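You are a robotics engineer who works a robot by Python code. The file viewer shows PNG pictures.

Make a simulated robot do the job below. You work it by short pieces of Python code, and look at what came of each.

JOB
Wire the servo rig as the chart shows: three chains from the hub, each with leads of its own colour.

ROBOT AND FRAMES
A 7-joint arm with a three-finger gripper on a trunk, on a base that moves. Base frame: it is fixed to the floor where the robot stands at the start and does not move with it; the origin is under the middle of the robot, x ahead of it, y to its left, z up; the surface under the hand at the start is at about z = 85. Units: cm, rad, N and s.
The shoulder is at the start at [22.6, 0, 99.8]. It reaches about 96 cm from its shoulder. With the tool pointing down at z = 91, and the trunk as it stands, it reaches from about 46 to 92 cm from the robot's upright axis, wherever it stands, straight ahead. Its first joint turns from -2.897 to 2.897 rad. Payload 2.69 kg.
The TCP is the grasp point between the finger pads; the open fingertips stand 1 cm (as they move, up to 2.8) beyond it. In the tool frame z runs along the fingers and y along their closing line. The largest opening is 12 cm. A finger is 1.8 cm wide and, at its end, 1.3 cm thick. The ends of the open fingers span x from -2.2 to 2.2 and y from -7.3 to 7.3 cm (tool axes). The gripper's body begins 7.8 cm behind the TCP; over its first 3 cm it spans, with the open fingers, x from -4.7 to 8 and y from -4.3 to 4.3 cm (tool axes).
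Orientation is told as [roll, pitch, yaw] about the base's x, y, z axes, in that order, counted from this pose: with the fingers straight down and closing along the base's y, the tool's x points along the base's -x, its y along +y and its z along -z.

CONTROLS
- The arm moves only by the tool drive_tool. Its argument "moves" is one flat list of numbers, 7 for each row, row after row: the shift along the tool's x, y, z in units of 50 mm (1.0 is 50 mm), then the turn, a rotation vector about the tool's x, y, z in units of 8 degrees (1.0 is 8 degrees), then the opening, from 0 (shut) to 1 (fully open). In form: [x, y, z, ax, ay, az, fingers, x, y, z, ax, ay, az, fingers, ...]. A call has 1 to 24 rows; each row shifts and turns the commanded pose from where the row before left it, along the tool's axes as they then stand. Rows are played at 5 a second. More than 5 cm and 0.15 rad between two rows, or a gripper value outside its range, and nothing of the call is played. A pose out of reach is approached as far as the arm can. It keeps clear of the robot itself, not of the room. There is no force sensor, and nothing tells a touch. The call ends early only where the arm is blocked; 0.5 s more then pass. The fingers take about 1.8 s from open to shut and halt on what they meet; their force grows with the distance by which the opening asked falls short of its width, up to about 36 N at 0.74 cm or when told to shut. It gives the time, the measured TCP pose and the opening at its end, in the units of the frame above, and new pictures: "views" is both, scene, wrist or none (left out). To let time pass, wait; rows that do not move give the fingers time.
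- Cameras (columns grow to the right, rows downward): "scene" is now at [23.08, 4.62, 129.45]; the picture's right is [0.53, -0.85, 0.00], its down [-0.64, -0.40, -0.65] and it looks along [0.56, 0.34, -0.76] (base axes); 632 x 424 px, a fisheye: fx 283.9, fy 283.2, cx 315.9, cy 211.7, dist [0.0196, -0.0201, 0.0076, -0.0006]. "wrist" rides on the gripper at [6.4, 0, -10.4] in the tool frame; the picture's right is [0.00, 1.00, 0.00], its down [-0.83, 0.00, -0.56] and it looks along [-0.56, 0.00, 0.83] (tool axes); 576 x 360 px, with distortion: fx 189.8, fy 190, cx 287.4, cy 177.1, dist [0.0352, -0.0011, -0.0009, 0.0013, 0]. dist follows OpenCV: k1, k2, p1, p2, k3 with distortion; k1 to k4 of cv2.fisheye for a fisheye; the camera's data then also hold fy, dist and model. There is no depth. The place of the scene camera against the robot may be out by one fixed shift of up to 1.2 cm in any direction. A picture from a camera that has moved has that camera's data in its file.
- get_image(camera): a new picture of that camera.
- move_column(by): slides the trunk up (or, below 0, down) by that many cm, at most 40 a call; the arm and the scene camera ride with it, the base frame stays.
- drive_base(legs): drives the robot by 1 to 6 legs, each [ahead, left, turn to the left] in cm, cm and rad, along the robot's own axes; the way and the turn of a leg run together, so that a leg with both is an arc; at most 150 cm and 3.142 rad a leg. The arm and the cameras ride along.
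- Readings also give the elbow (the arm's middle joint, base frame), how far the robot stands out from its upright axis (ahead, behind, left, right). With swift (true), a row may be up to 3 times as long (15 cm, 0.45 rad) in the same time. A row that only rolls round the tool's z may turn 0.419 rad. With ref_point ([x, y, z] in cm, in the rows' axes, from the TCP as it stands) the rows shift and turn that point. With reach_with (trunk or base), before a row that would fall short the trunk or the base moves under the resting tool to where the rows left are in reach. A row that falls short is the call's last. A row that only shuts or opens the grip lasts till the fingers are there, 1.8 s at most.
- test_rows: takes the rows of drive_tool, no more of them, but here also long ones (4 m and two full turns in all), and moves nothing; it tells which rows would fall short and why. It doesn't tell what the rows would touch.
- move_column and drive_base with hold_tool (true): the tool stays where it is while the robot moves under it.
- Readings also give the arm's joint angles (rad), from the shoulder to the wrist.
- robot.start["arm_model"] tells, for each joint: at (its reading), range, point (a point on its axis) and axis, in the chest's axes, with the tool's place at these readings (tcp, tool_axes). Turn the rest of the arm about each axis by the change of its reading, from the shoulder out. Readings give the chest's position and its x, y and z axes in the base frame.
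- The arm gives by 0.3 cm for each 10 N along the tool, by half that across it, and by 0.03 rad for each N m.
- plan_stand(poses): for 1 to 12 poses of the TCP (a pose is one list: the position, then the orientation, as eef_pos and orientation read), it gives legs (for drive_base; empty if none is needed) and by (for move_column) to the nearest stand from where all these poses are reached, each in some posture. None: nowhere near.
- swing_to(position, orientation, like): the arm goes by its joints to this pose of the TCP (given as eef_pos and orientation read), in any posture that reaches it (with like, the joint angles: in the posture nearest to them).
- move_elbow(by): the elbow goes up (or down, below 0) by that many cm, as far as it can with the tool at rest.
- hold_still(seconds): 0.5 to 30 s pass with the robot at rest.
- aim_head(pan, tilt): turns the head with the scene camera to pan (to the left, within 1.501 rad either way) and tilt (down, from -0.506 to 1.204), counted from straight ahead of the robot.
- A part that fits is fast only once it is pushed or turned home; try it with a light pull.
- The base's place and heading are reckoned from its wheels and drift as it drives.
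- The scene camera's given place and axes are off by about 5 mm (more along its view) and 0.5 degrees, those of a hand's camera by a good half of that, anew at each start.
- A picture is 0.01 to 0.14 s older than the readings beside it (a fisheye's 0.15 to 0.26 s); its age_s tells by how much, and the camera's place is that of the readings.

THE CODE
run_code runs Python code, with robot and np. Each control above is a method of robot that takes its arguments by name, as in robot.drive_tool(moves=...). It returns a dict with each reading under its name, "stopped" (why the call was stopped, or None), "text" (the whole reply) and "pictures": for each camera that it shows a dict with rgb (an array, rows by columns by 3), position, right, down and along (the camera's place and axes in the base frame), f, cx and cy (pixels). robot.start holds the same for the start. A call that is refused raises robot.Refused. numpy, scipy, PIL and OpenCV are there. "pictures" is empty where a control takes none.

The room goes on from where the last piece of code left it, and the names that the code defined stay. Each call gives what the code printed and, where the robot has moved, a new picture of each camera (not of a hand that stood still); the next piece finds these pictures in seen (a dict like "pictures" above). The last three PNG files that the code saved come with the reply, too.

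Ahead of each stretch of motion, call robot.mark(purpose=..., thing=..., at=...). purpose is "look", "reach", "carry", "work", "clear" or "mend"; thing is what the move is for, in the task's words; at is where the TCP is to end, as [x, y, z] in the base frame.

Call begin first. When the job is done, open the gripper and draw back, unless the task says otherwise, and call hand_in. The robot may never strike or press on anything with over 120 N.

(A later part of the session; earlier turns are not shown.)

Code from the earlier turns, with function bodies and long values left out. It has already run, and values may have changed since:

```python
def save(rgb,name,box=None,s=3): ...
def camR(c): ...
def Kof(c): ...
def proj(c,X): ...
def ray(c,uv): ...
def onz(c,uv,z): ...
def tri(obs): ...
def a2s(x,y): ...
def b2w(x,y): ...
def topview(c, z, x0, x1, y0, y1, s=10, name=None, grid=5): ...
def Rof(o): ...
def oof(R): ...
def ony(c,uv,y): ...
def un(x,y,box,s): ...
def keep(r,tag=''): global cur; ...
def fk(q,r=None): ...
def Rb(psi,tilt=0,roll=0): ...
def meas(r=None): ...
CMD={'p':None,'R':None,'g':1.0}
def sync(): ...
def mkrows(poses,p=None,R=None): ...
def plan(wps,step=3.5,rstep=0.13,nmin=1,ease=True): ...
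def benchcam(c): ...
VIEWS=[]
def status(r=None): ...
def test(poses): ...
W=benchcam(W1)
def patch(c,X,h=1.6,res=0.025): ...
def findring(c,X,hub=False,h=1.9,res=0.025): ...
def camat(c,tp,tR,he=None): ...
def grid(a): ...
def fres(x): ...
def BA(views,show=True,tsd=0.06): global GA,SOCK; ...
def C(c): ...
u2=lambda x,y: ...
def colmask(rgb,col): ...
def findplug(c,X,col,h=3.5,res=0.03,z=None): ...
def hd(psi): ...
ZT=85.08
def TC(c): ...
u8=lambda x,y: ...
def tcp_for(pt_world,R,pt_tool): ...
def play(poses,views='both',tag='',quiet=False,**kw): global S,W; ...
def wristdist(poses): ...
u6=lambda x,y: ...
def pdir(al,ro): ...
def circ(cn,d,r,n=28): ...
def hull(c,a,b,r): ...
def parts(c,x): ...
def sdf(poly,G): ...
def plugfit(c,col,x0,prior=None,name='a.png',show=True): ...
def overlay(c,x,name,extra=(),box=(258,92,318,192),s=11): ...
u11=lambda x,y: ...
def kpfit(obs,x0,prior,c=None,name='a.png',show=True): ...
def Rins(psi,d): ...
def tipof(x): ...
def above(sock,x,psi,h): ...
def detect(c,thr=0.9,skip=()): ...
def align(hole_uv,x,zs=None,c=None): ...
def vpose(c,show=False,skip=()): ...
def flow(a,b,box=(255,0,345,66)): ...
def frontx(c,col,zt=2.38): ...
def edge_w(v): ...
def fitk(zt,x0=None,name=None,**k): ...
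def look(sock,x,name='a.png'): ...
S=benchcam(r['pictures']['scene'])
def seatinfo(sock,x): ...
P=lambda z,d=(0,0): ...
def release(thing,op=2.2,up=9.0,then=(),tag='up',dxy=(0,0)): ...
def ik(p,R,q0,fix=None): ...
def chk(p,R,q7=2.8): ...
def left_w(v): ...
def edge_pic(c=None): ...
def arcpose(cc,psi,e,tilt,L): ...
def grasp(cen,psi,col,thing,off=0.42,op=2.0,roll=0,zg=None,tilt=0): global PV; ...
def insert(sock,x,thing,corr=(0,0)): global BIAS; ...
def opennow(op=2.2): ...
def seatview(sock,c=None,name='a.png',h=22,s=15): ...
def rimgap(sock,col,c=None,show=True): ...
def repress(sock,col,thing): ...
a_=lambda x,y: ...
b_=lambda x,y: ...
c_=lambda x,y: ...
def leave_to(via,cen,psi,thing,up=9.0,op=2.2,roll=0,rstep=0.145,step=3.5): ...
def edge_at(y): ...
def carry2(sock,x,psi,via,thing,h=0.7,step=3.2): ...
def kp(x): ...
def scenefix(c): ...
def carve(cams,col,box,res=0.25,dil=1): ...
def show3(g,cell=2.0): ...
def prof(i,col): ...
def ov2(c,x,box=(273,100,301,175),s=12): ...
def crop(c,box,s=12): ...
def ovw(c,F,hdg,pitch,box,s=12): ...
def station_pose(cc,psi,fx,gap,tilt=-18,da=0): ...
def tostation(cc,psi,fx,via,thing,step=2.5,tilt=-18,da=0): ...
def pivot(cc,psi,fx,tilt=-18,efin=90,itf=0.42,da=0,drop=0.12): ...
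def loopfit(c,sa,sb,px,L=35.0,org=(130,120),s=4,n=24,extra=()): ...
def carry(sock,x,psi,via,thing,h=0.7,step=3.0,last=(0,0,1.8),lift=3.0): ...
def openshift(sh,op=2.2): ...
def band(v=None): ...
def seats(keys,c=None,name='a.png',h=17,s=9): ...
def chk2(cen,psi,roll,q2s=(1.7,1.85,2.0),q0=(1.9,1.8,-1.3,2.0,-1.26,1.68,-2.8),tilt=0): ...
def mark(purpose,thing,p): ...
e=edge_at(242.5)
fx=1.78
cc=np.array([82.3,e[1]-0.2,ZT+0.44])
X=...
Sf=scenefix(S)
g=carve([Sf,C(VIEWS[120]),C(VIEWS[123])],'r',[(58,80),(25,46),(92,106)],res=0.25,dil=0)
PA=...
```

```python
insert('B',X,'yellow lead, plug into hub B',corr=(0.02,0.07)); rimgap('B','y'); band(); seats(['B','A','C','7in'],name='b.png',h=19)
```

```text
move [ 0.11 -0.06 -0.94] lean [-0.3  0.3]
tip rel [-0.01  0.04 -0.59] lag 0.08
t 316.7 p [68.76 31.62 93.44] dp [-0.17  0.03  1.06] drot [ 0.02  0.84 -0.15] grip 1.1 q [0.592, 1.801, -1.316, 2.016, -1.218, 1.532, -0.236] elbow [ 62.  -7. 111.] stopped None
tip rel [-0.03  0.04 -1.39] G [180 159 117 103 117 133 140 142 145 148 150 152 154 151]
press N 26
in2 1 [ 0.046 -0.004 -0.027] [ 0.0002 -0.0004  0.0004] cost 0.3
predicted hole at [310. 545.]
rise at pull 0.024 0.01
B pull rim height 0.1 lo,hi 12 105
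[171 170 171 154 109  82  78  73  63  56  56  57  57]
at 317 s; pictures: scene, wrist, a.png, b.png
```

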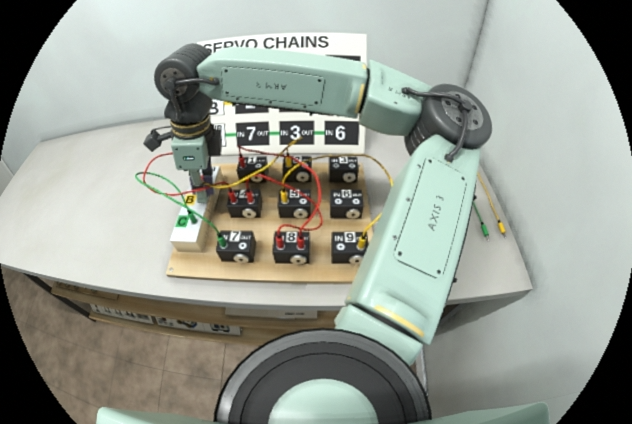

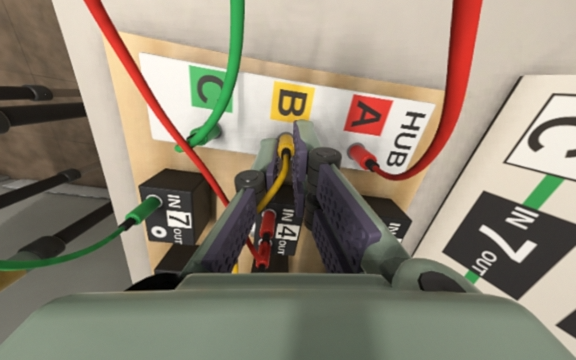

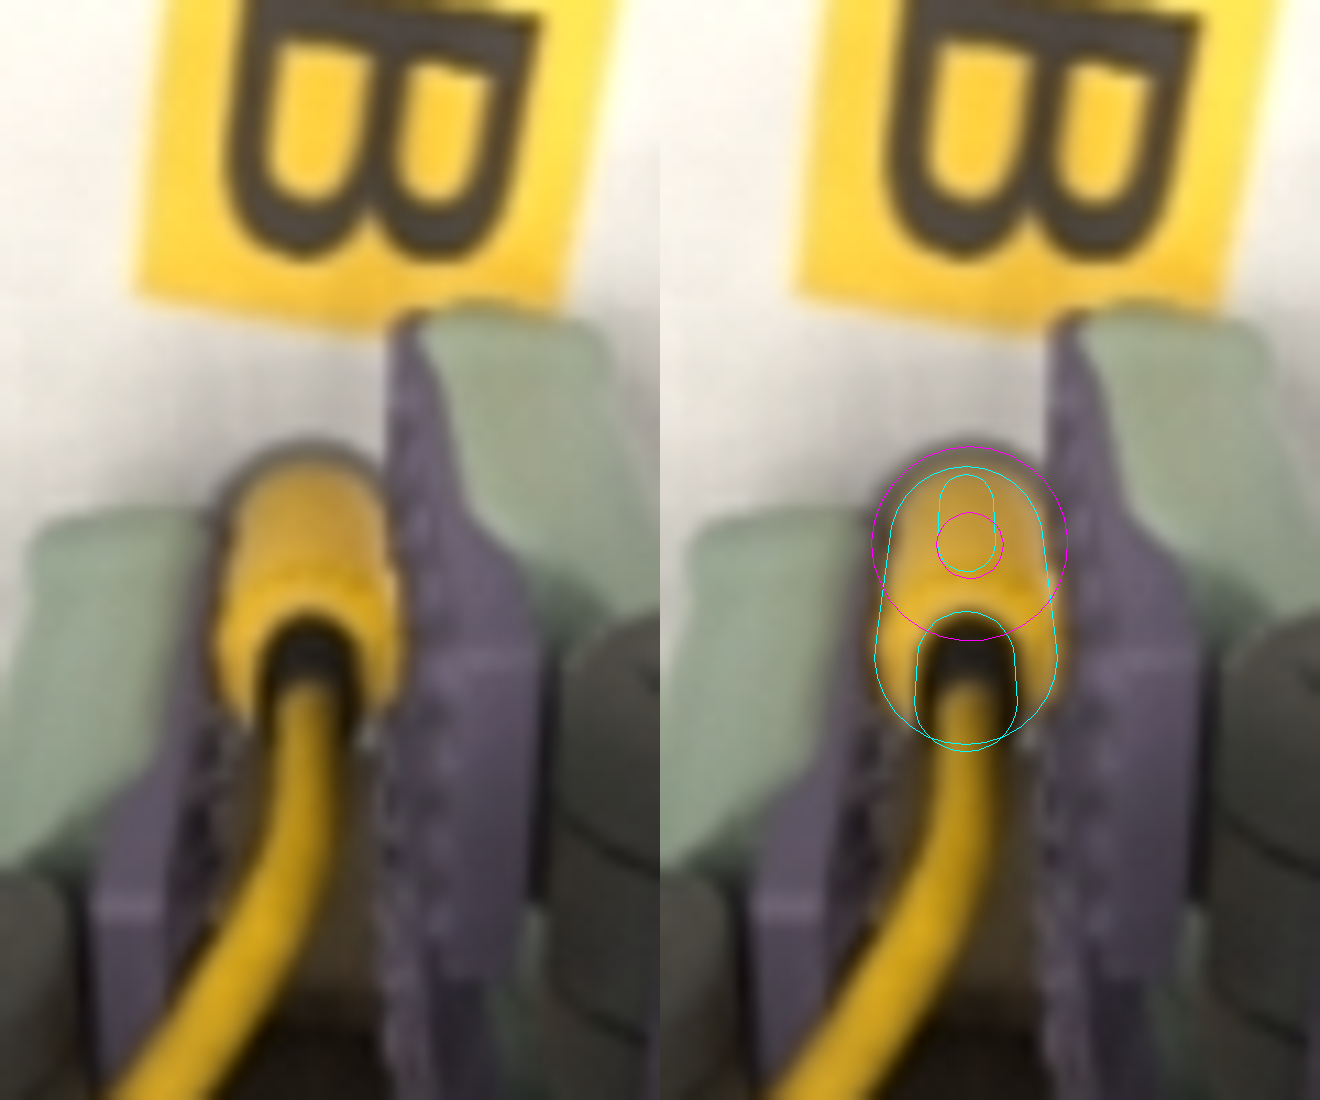

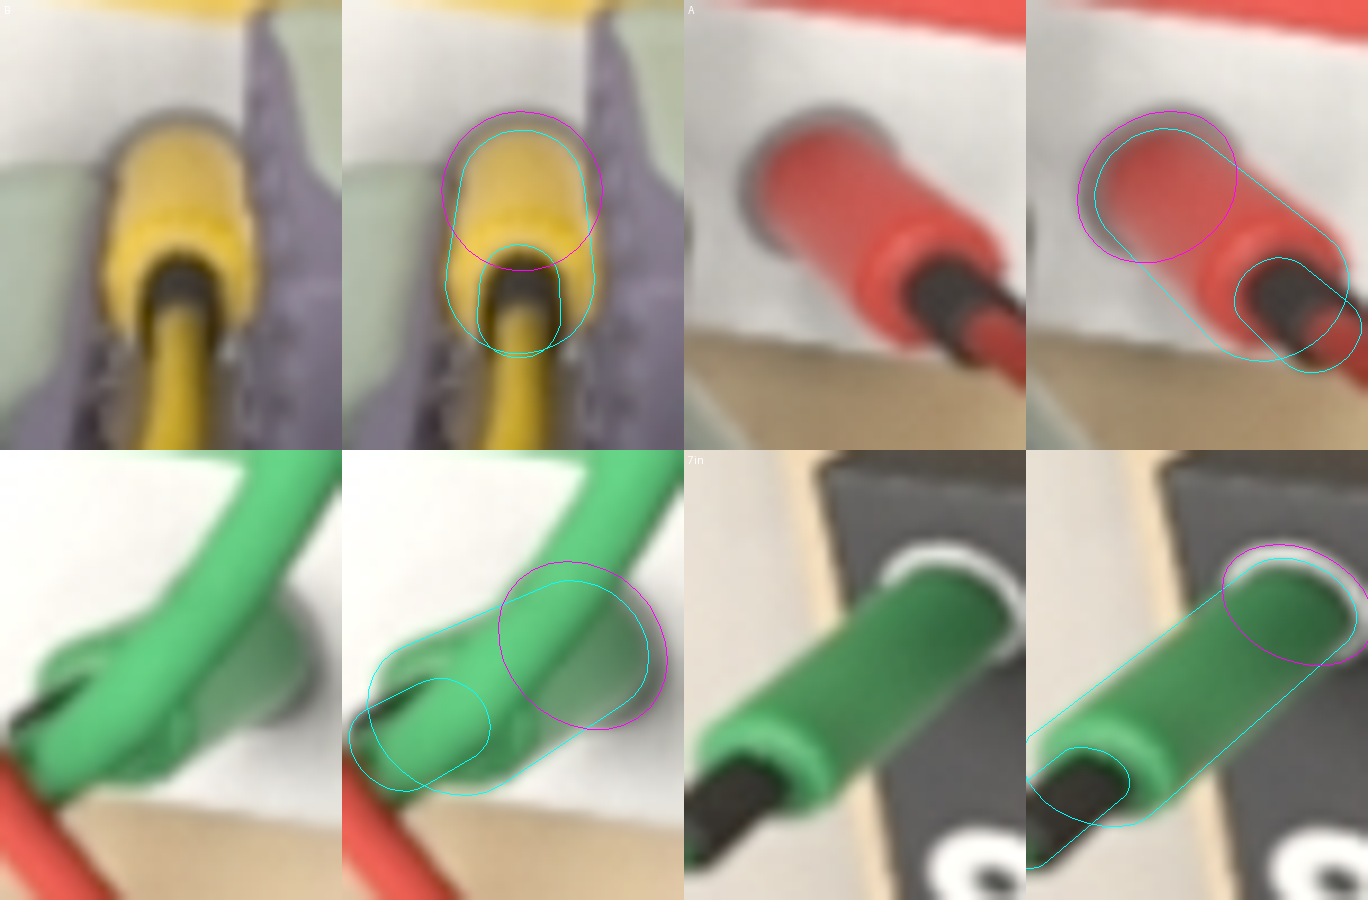

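```python
i0=[i for i,v in enumerate(VIEWS) if v['tag']=='pre' and abs(v['tp'][0]-55.07)<0.1][0]; v=VIEWS[i0]; print(i0)
save(v['rgb'],'a.png',(120,0,420,270),4)
print('baseboard foot',onz(C(v),[281,52],0).round(1),onz(C(v),[272,5],0).round(1),'top',[onz(C(v),[277,54],z).round(1) for z in (6,8,10)])
print(findplug(C(v),(64.4,-31.9,85.62),'y'))
for cen,psi,roll in (((64.4,-31.9),166,-8),((64.4,-29.9),165,-1)): chk2(cen,psi,roll,q2s=(1.65,1.8))
```

```text
125
baseboard foot [[ 47.7 -35.9   0. ]] [[ 32.1 -34.8   0. ]] top [array([[ 47.9, -37.2,   6. ]]), array([[ 48. , -36.9,   8. ]]), array([[ 48. , -36.7,  10. ]])]
(array([ 64.62059816, -31.86545158,  85.62      ]), np.float64(177.35304390042953), np.float64(2.7512502460887482), np.float64(1.0722089428826185))
(64.4, -31.9) 166 -8 [ 1.71  1.65 -1.4   1.74 -1.6   1.77 -2.88] 0.0 elbow [ 30. -27. 105.] wrist [ 66. -29. 111.]
(64.4, -31.9) 166 -8 [ 1.73  1.8  -1.52  1.74 -1.47  1.61 -2.88] 0.0 elbow [ 30. -26. 110.] wrist [ 66. -29. 111.]
(64.4, -29.9) 165 -1 [ 1.73  1.65 -1.39  1.73 -1.48  1.74 -2.87] 0.0 elbow [ 29. -27. 105.] wrist [ 65. -30. 112.]
(64.4, -29.9) 165 -1 [ 1.75  1.8  -1.52  1.73 -1.35  1.59 -2.89] 0.0 elbow [ 29. -26. 110.] wrist [ 65. -30. 112.]
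at 317 s; pictures: a.png
```

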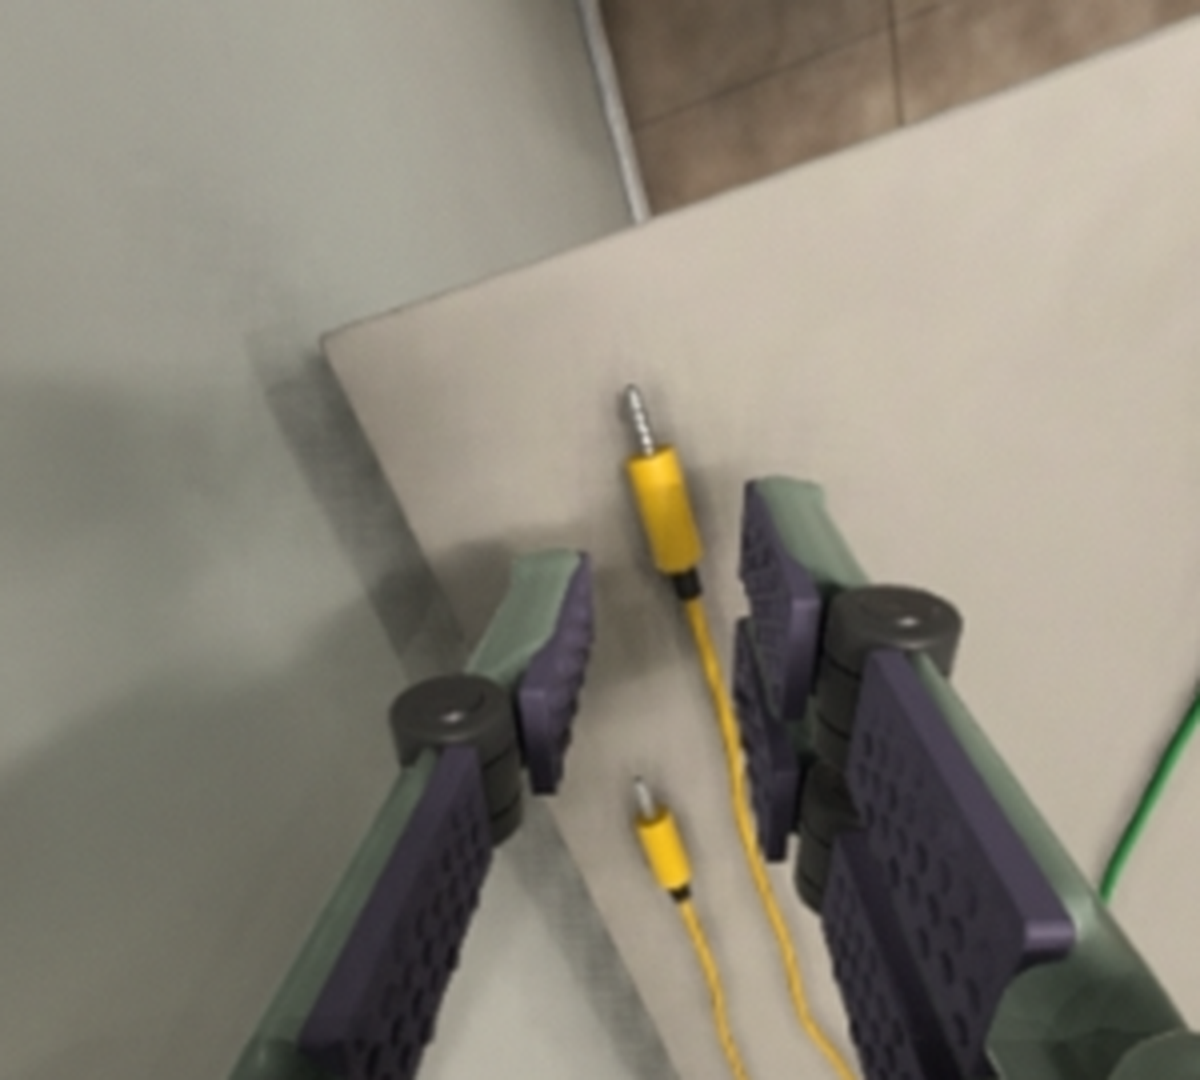

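```python
leave_to([((68.8,31.7,105),98,5),((68.5,22,110.5),105,0),((66.5,-5,109),135,0,-3),((65.3,-24,101),158,0,-8)],(64.55,-31.87),166,'yellow lead, plug for 9 IN',roll=-9,op=2.3,step=4.0)
print(findplug(C(W),(64.5,-31.9,85.62),'y'),findplug(C(W),(64.1,-26.8,85.62),'g')); save(S['rgb'],'b.png',(130,100,500,290),3.6)
```

```text
24 (np.float64(45.2), np.float64(52.9))
t 323.1 p [ 65.23 -31.06  91.84] dp [ 0.12  0.3  -0.11] drot [0.05 0.36 0.09] grip 2.35 q [1.703, 1.768, -1.401, 1.728, -1.499, 1.752, -2.862] elbow [ 30. -26. 110.] stopped None
(array([ 64.59661615, -31.92375503,  85.62      ]), np.float64(178.29877546986918), np.float64(2.66733058275143), np.float64(1.0641018002738951)) (array([ 64.14003839, -26.92285029,  85.62      ]), np.float64(179.15187387044978), np.float64(2.6389447426794566), np.float64(1.0410180644469142))
at 323 s; pictures: scene, wrist, a.png, b.png
```

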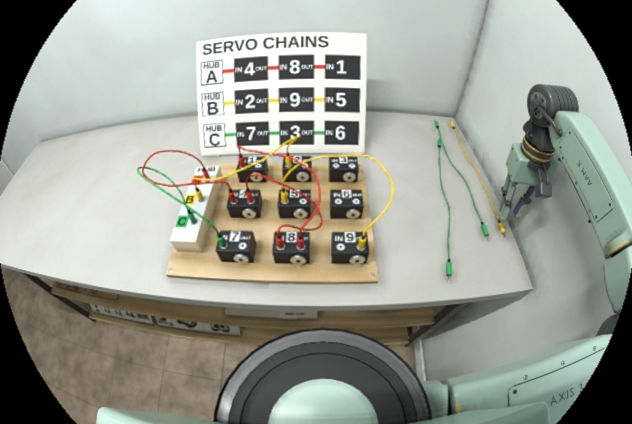

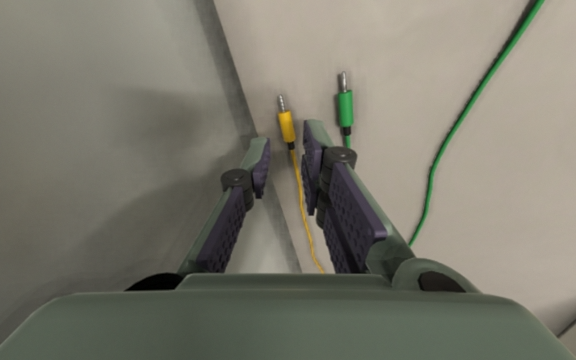

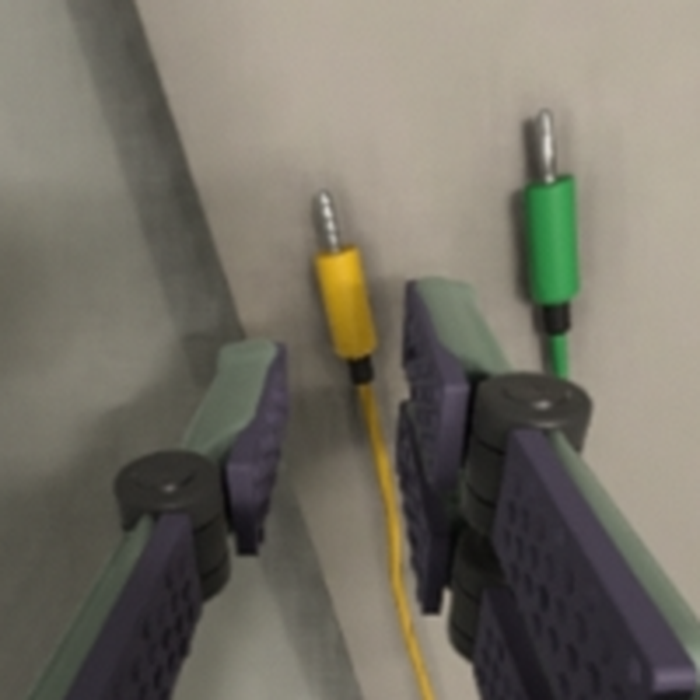

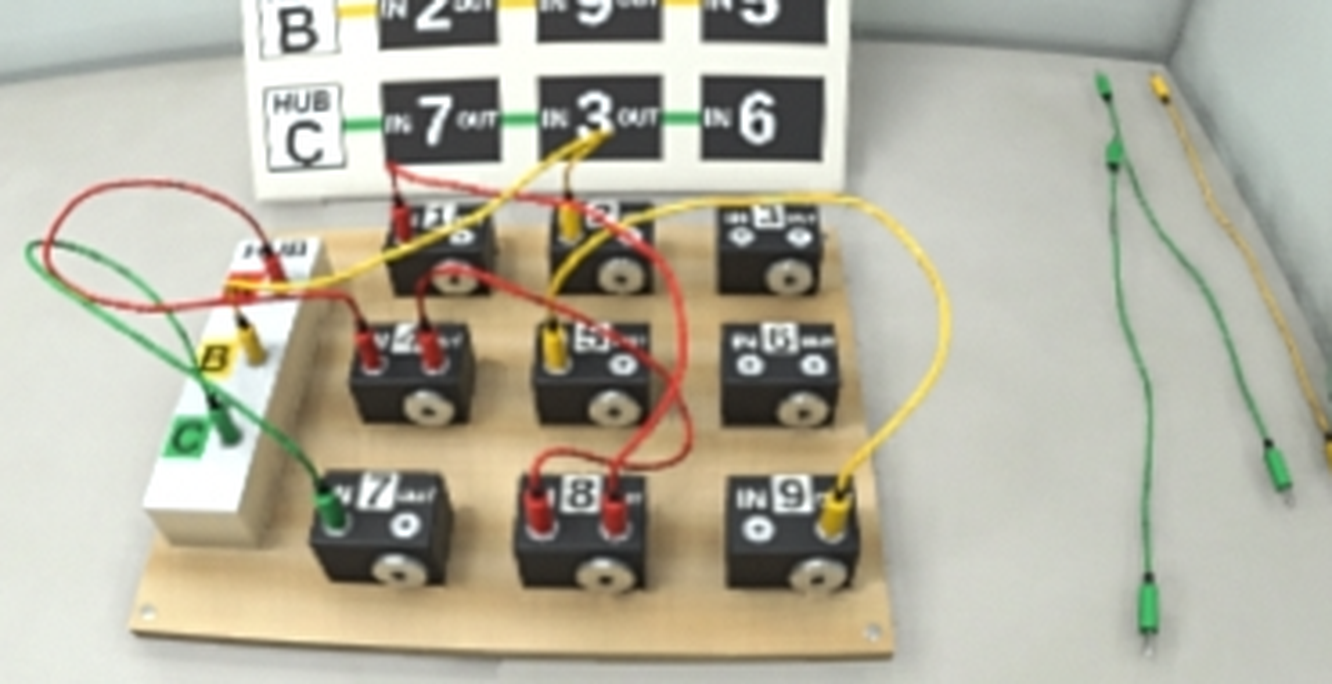

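```python
sync(); mark('reach','yellow lead, plug for 9 IN',(65.0,-29.9,88.0))
def hp(v,w,dz,psi,roll,op): R=Rb(psi,0,roll); return (tcp_for([v,w,85.61+dz],R,[0.42,0,2.36]),R,op/12)
play([hp(64.62,-31.6,2.6,167,-8.5,2.3),hp(64.6,-31.8,1.3,168,-8,2.3),hp(64.6,-31.85,0.6,168,-8,2.3),hp(64.6,-31.75,0.48,168,-7.5,1.8),hp(64.6,-31.3,0.36,168,-6,1.8),hp(64.62,-30.6,0.25,168,-3.5,1.8),hp(64.65,-29.9,0.14,168,-1.2,1.8),hp(64.65,-29.72,0.1,168,-0.6,1.8)],tag='sweep')
print(findplug(C(W),(64.6,-30.1,85.62),'y')); save(W['rgb'],'a.png',(218,60,378,230),4.5)
```

```text
t 324.9 p [ 64.93 -29.94  87.96] dp [-0.13 -0.16 -0.11] drot [-0.08 -0.23 -0.2 ] grip 1.76 q [1.735, 1.674, -1.414, 1.73, -1.454, 1.709, -2.923] elbow [ 29. -26. 106.] stopped None
(array([ 64.69913843, -30.27088785,  85.62      ]), np.float64(164.70857040878303), np.float64(2.735536051367844), np.float64(1.1062515142879263))
at 325 s; pictures: scene, wrist, a.png
```

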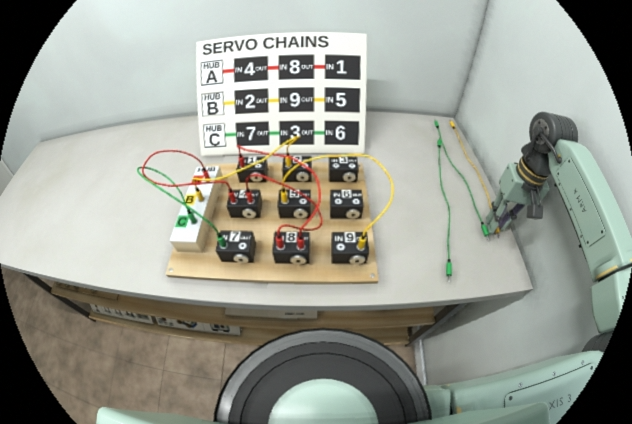

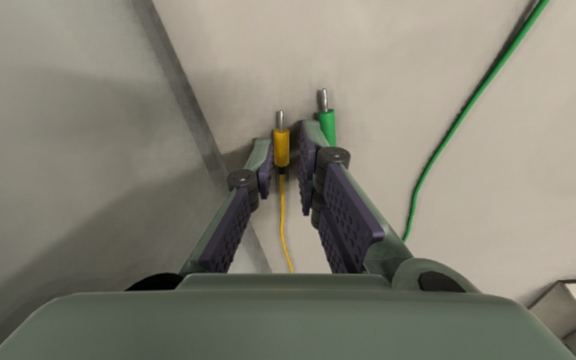

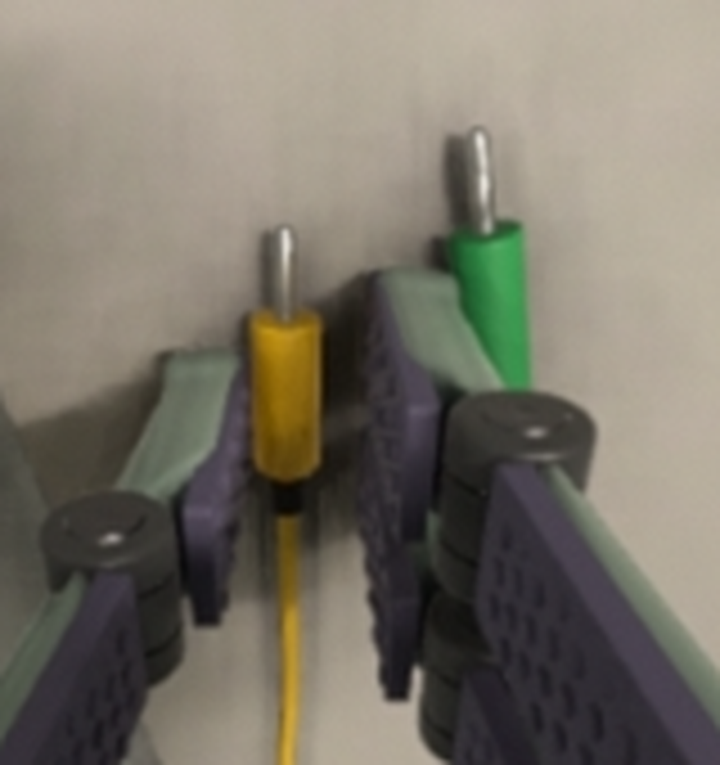

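```python
p=CMD['p']+np.array([0.25,-0.12,-0.06]); R=CMD['R']
play([(p,R,CMD['g']),(p,R,0.6/12),(p,R,0.6/12)],tag='grip',views='wrist'); PV=np.array([0,0,2.34]); fx=frontx(W,'y',PV[2]); print(fx)
overlay(W,[fx-0.05,-0.03,PV[2],90,0],'a.png')
```

```text
t 326.4 p [ 65.24 -30.    87.98] dp [-0.08 -0.09 -0.03] drot [-0.08 -0.12 -0.2 ] grip 1.09 q [1.726, 1.676, -1.415, 1.719, -1.454, 1.709, -2.925] elbow [ 30. -26. 106.] stopped None
1.9391669031913894
at 326 s; pictures: scene, wrist, a.png
```

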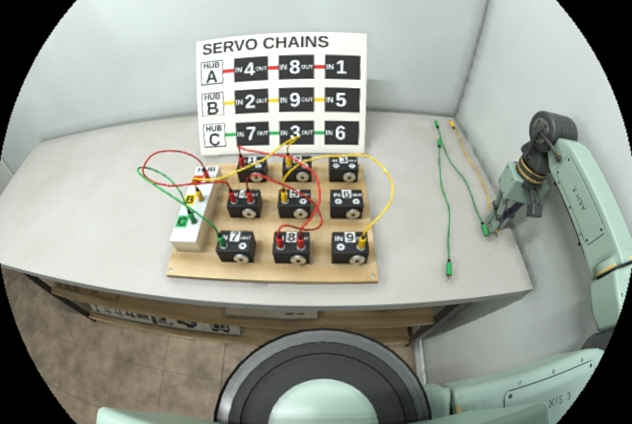

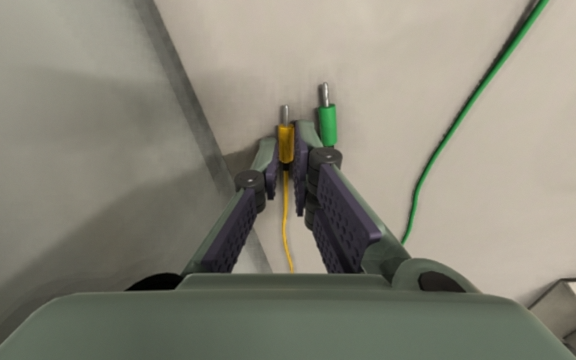

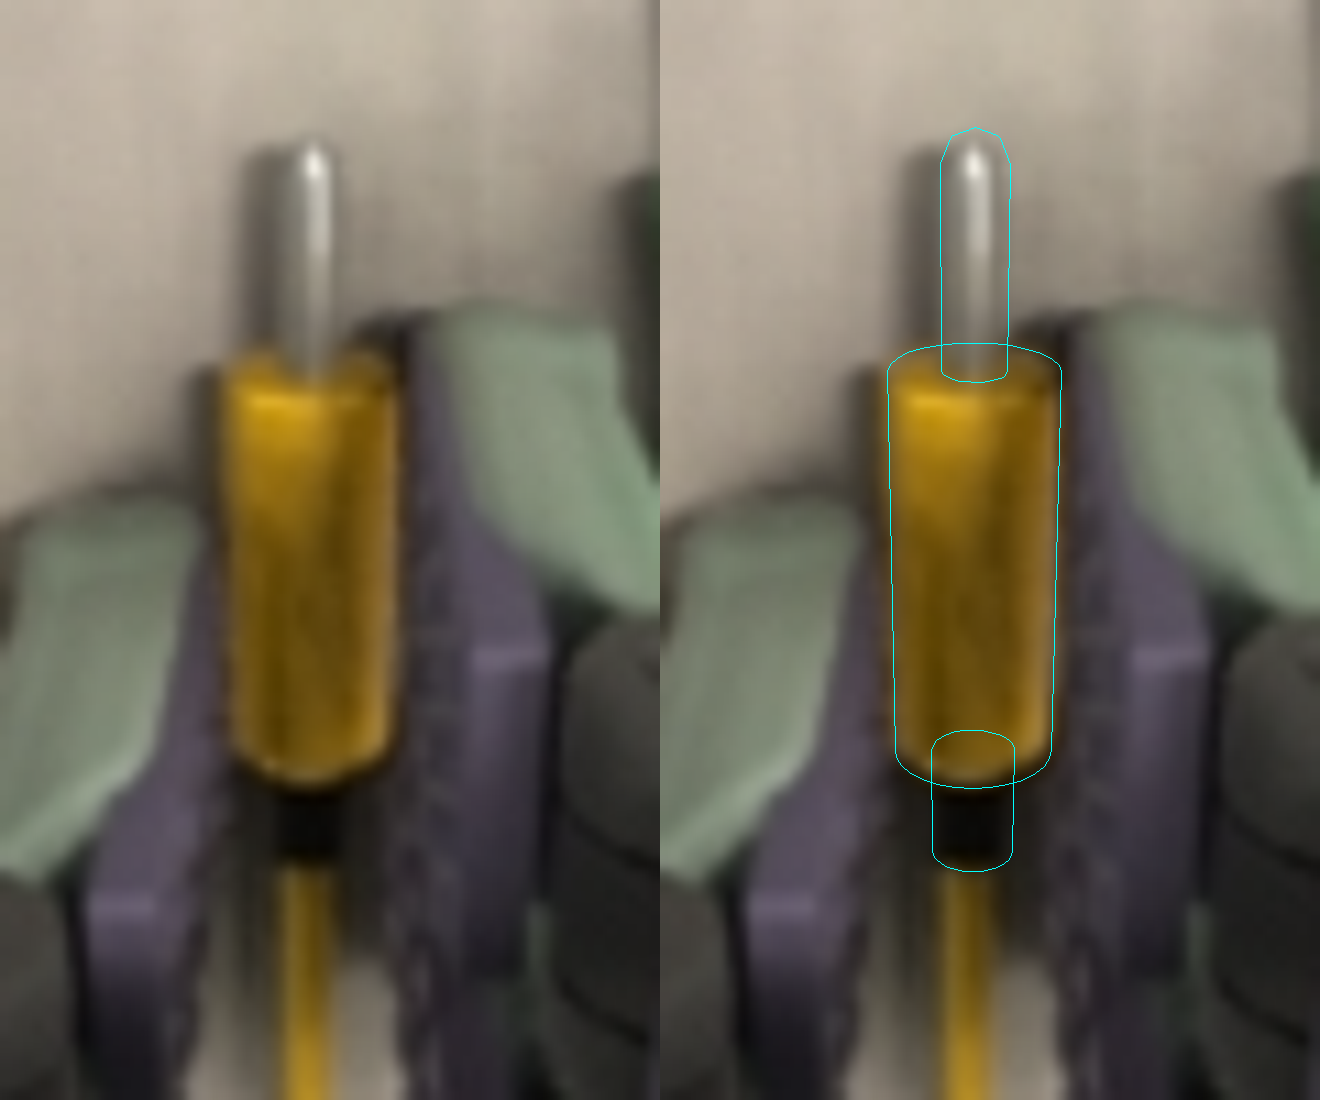

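```python
cc=np.array([74.2,-1.47,ZT+0.45])
tostation(cc,90,fx,[((65.5,-29.4,91.2),166,0,-2),((68,-22,96),146,0,-2),((72.5,-13,94.5),114,-6),((74.6,-8.5,91.3),95,-14)],'yellow lead, plug for 9 IN',step=3.0)
print(frontx(W,'y',PV[2])); save(S['rgb'],'a.png',(230,100,560,290),4)
```

```text
17 (np.float64(44.0), np.float64(52.5))
t 330.3 p [74.22 -4.36 88.74] dp [-0.02 -0.05  0.01] drot [-0.09 -0.28  0.06] grip 1.09 q [1.196, 1.97, -1.564, 2.026, -1.426, 1.635, -0.754] elbow [ 47. -20. 116.] stopped None
tip centre [74.19 -2.08 85.52] [74.2  -1.47 85.53] edge in picture [74.19 -1.27 86.15]
1.9040308081661301
at 330 s; pictures: scene, wrist, b.png, a.png
```

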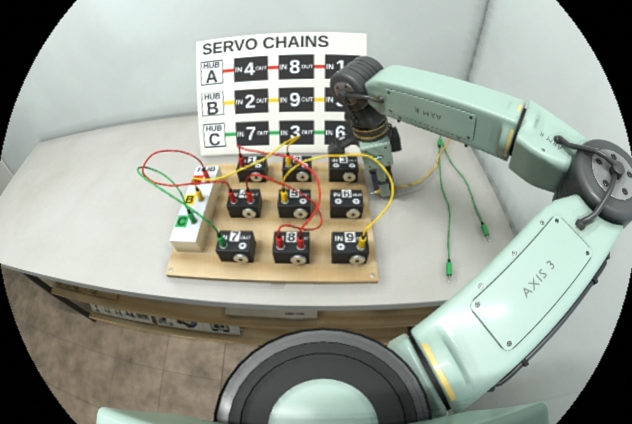

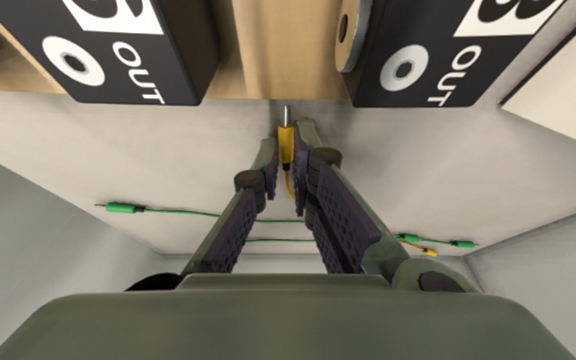

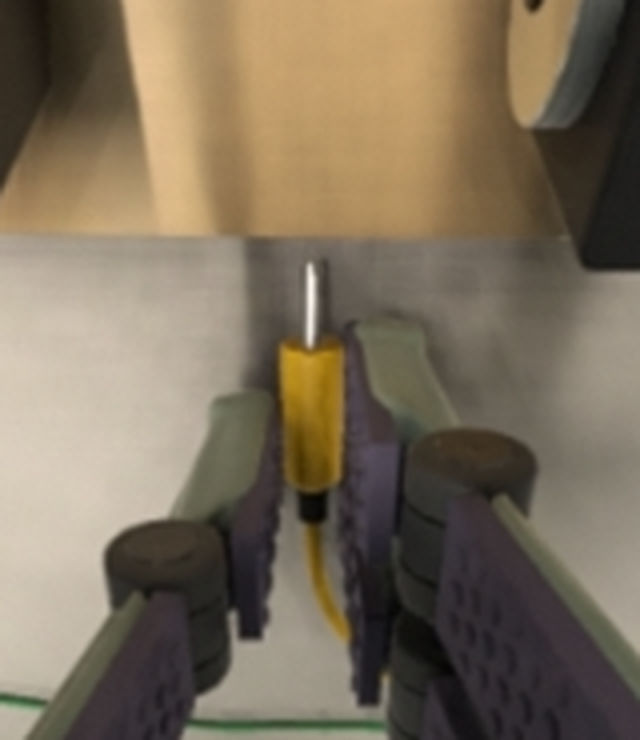

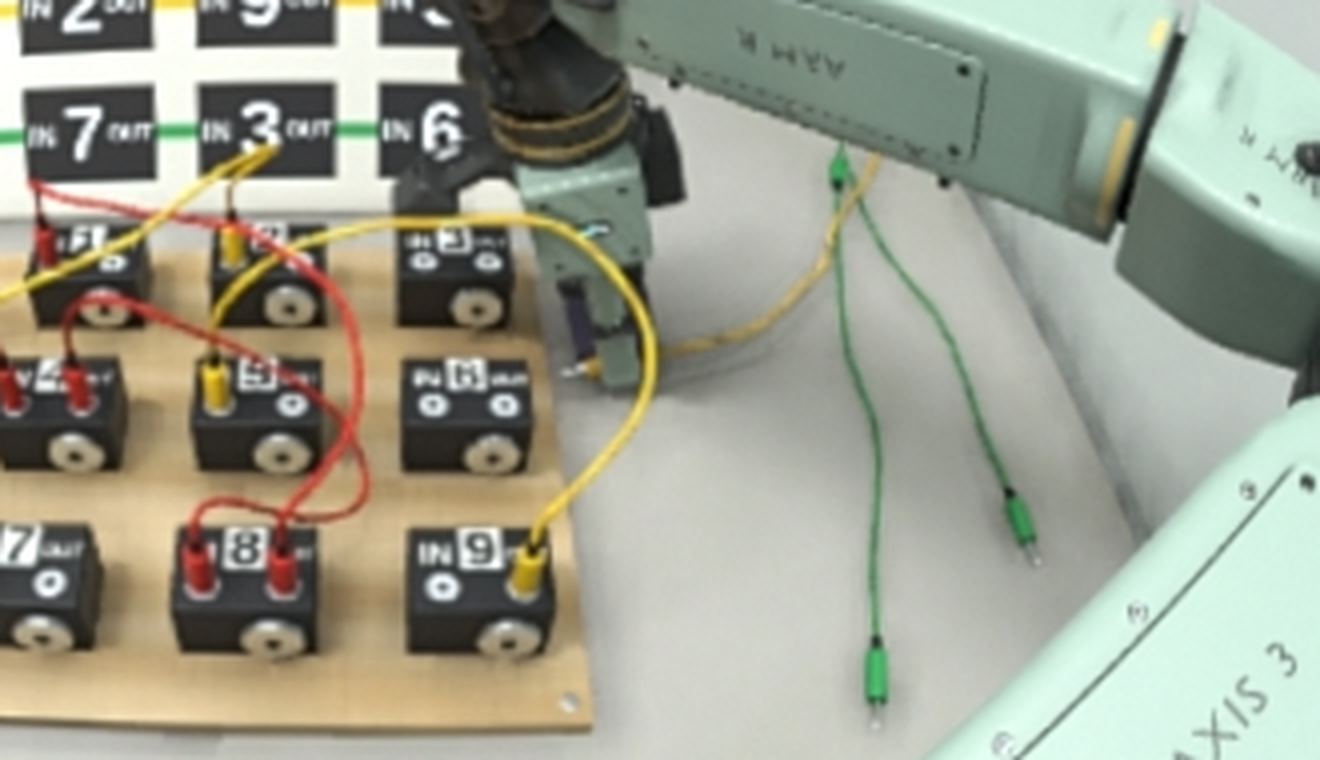

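```python
e=edge_at(238); print(e); fx=1.91
cc=np.array([74.2,e[1]-0.2,ZT+0.44]); zt=pivot(cc,90,fx,itf=0.37); overlay(W,[-0.08,-0.01,4.38,9.1,0.9],'a.png')
```

```text
[74.19689469 -1.32678099 86.15      ]
t 332.7 p [74.23 -1.5  90.99] dp [0.03 0.02 0.29] drot [-0.06 -0.29  0.24] grip 1.09 q [1.276, 1.866, -1.428, 1.969, -1.248, 1.587, -0.85] elbow [ 45. -22. 113.] stopped None
tip z in tool 5.88 tip x -0.02
at 333 s; pictures: scene, wrist, a.png
```

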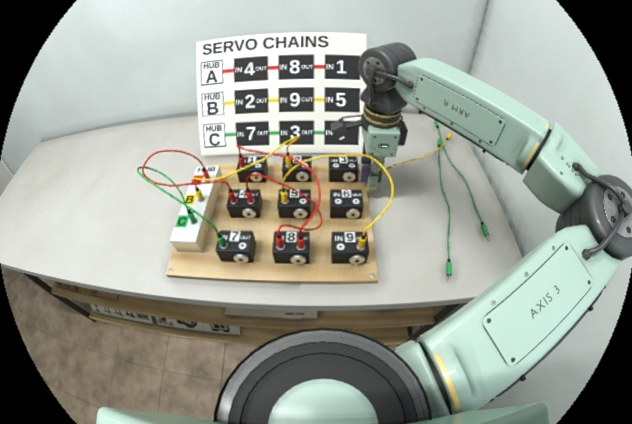

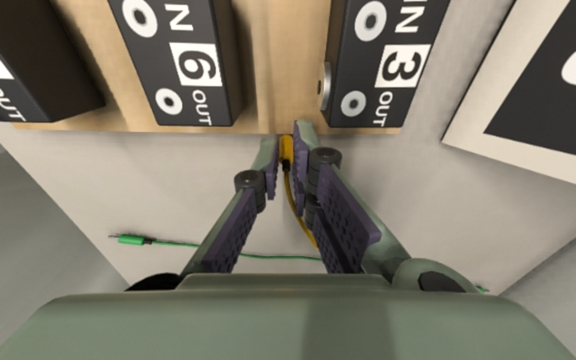

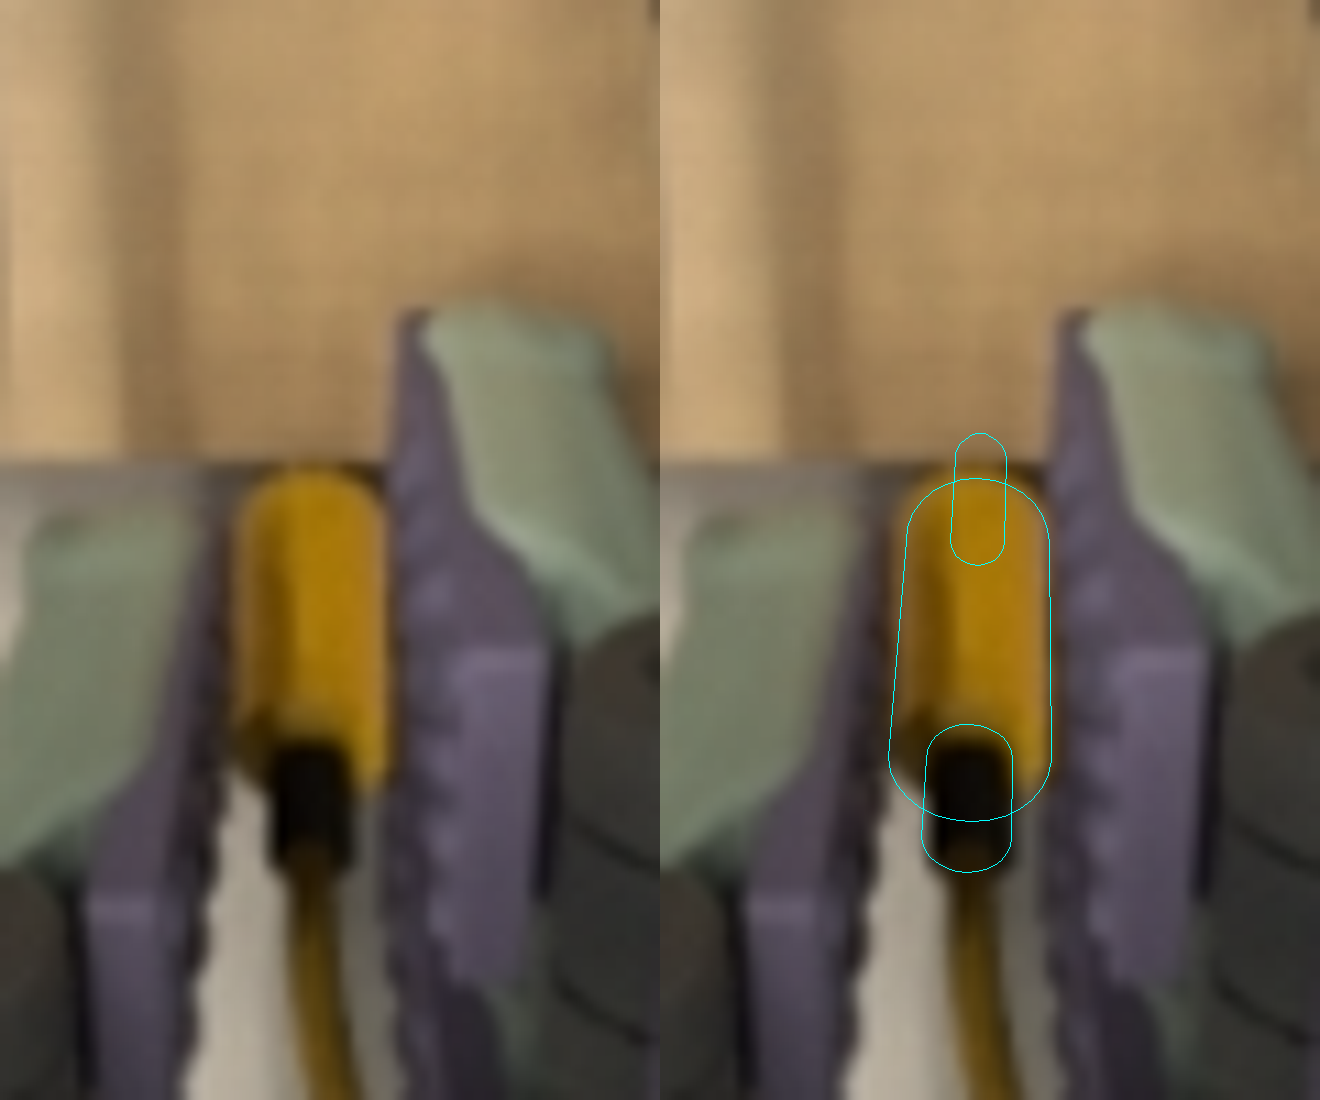

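```python
X=fitk(5.93,[-0.08,-0.01,4.38,9.1,0.9],name=None,front=(315,466),rbase=(309,740),rend=(309,884))
carry('9in',X,90,[((74,-4,100),90),((70,-5.5,106),90),((60,-7.5,104.5),90),((53,-3.5,101.5),None),((53,5,99),None)],'yellow lead, plug for 9 IN',last=(-1.8,0,0.6),step=3.3); save(S['rgb'],'b.png',(200,100,530,290),4)
```

```text
front [-0.04 -0.03  4.59] alpha,rho [15.2  0.4] sd [0.04 0.03 0.08 1.12 0.62] tip [ 0.33 -0.02  5.94] rear [-0.72 -0.05  2.08] res [-0.1  0.   0.2 -0.4 -0.2  0.4  0.1]
(np.float64(29.3), np.float64(50.2)) 19
t 337.0 p [57.85  6.79 96.47] dp [-0.21  0.04 -0.14] drot [0.01 0.38 0.  ] grip 1.09 q [1.278, 2.007, -1.084, 2.424, -1.009, 1.778, -0.335] elbow [ 44. -20. 119.] stopped None
pre9in 4 [ 0.219  0.001 -0.029] [-0.0009  0.0004  0.0019] cost 5.5
predicted hole at [317. 383.]
at 337 s; pictures: scene, wrist, a.png, b.png
```

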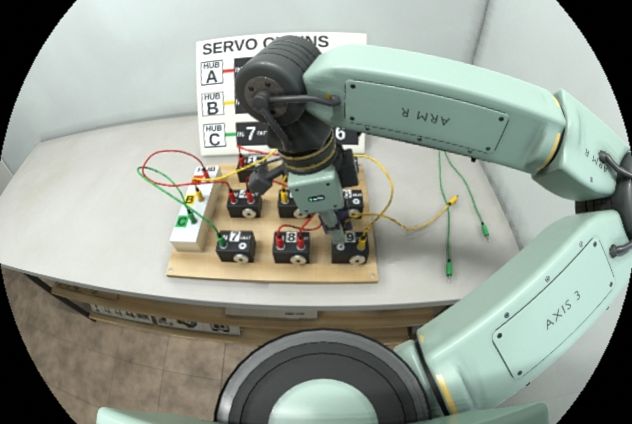

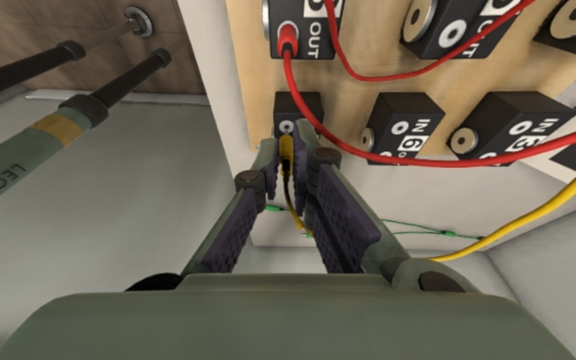

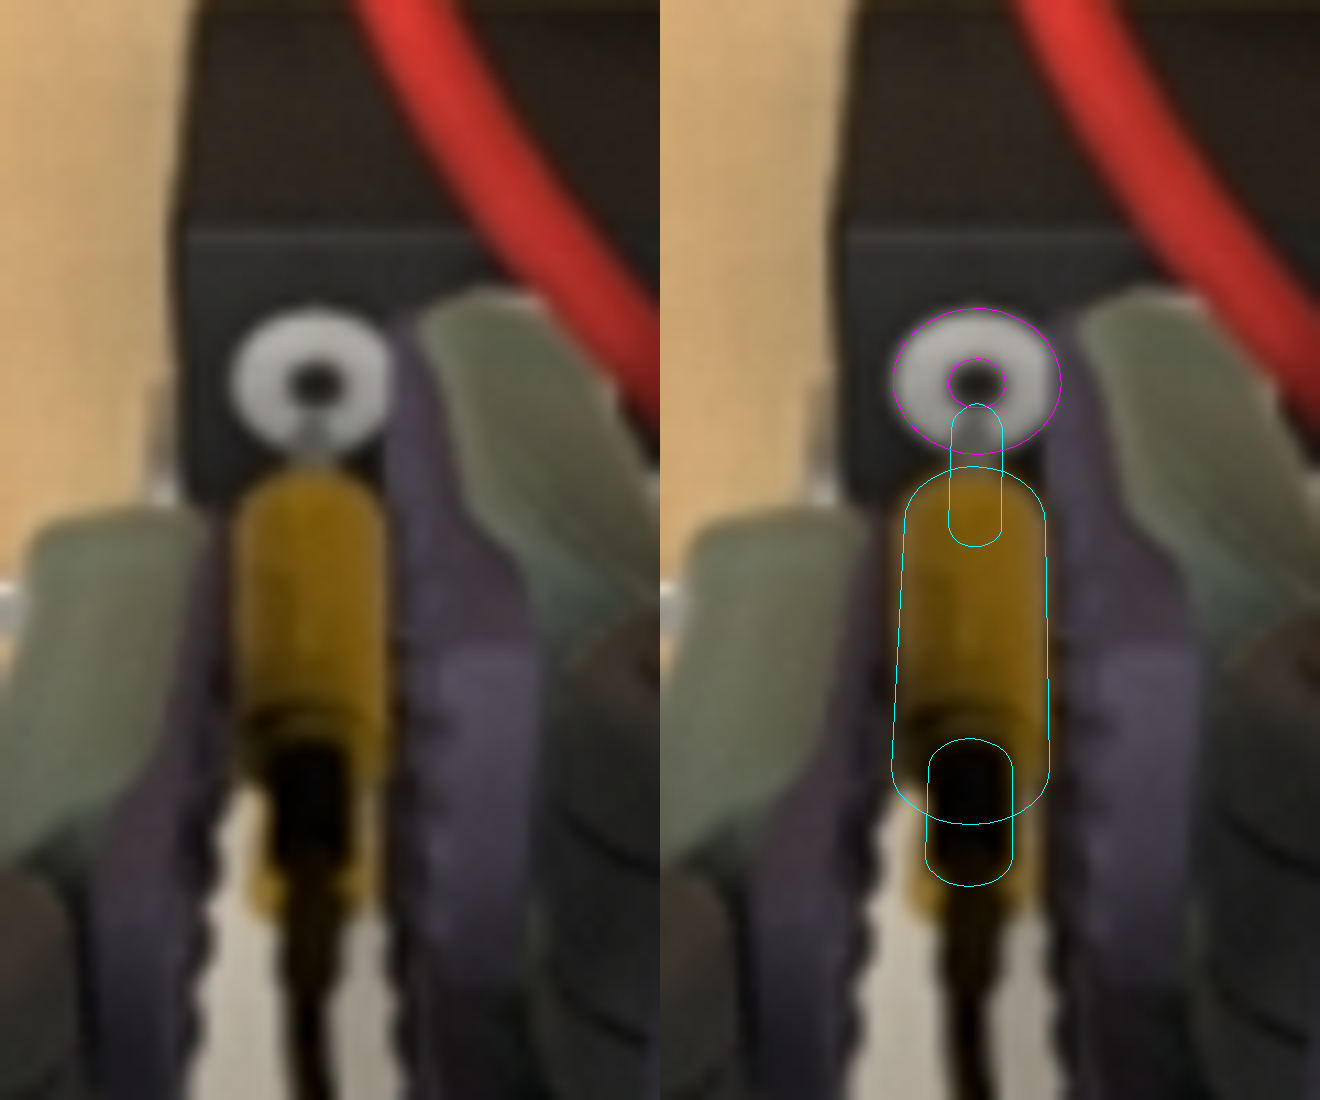

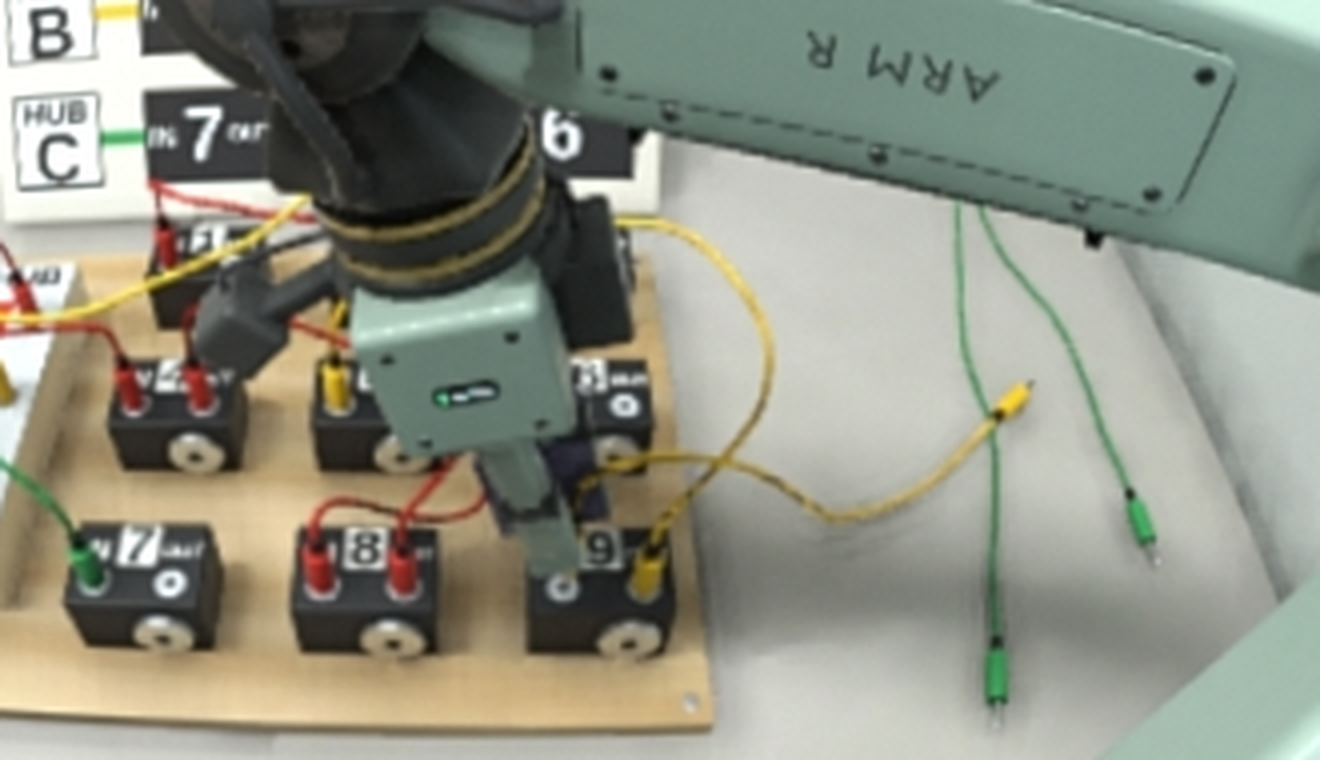

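```python
insert('9in',X,'yellow lead, plug into 9 IN'); rimgap('9in','y'); band(); rimgap('8out','r')
Sf=scenefix(S); print(findplug(Sf,(73.5,-21,85.62),'y')); topview(Sf,85.4,58,86,-32,-4,s=26,name='b.png',grid=2)
```

```text
move [-0.01 -0.07 -0.53] lean [-0.   0.3]
tip rel [ 0.01  0.06 -0.64] lag 0.12
t 339.1 p [57.94  6.82 94.64] dp [-0.11  0.13  0.76] drot [-0.33 -0.25  0.  ] grip 1.09 q [1.265, 1.997, -1.14, 2.456, -1.058, 1.749, -0.312] elbow [ 44. -21. 118.] stopped None
tip rel [ 0.04 -0.02 -1.36] G [ 28  34  70 102  86  73  75  79  77  76  76  77  76  75]
press N 30
in2 5 [ 0.13  -0.052 -0.096] [-0.0015  0.0005 -0.0021] cost 5.1
predicted hole at [310. 519.]
rise at pull 0.042 0.03
9in pull rim height 0.18 lo,hi 2 82
[28 28 26 38 79 96 62 29 16 13  8  7  7]
8out pull rim height 0.22 lo,hi 4 104
(array([ 72.286679 , -21.3997271,  85.62     ]), np.float64(132.7223897935767), np.float64(2.162181512275041), np.float64(0.863694724441044))
at 340 s; pictures: scene, wrist, a.png, b.png
```

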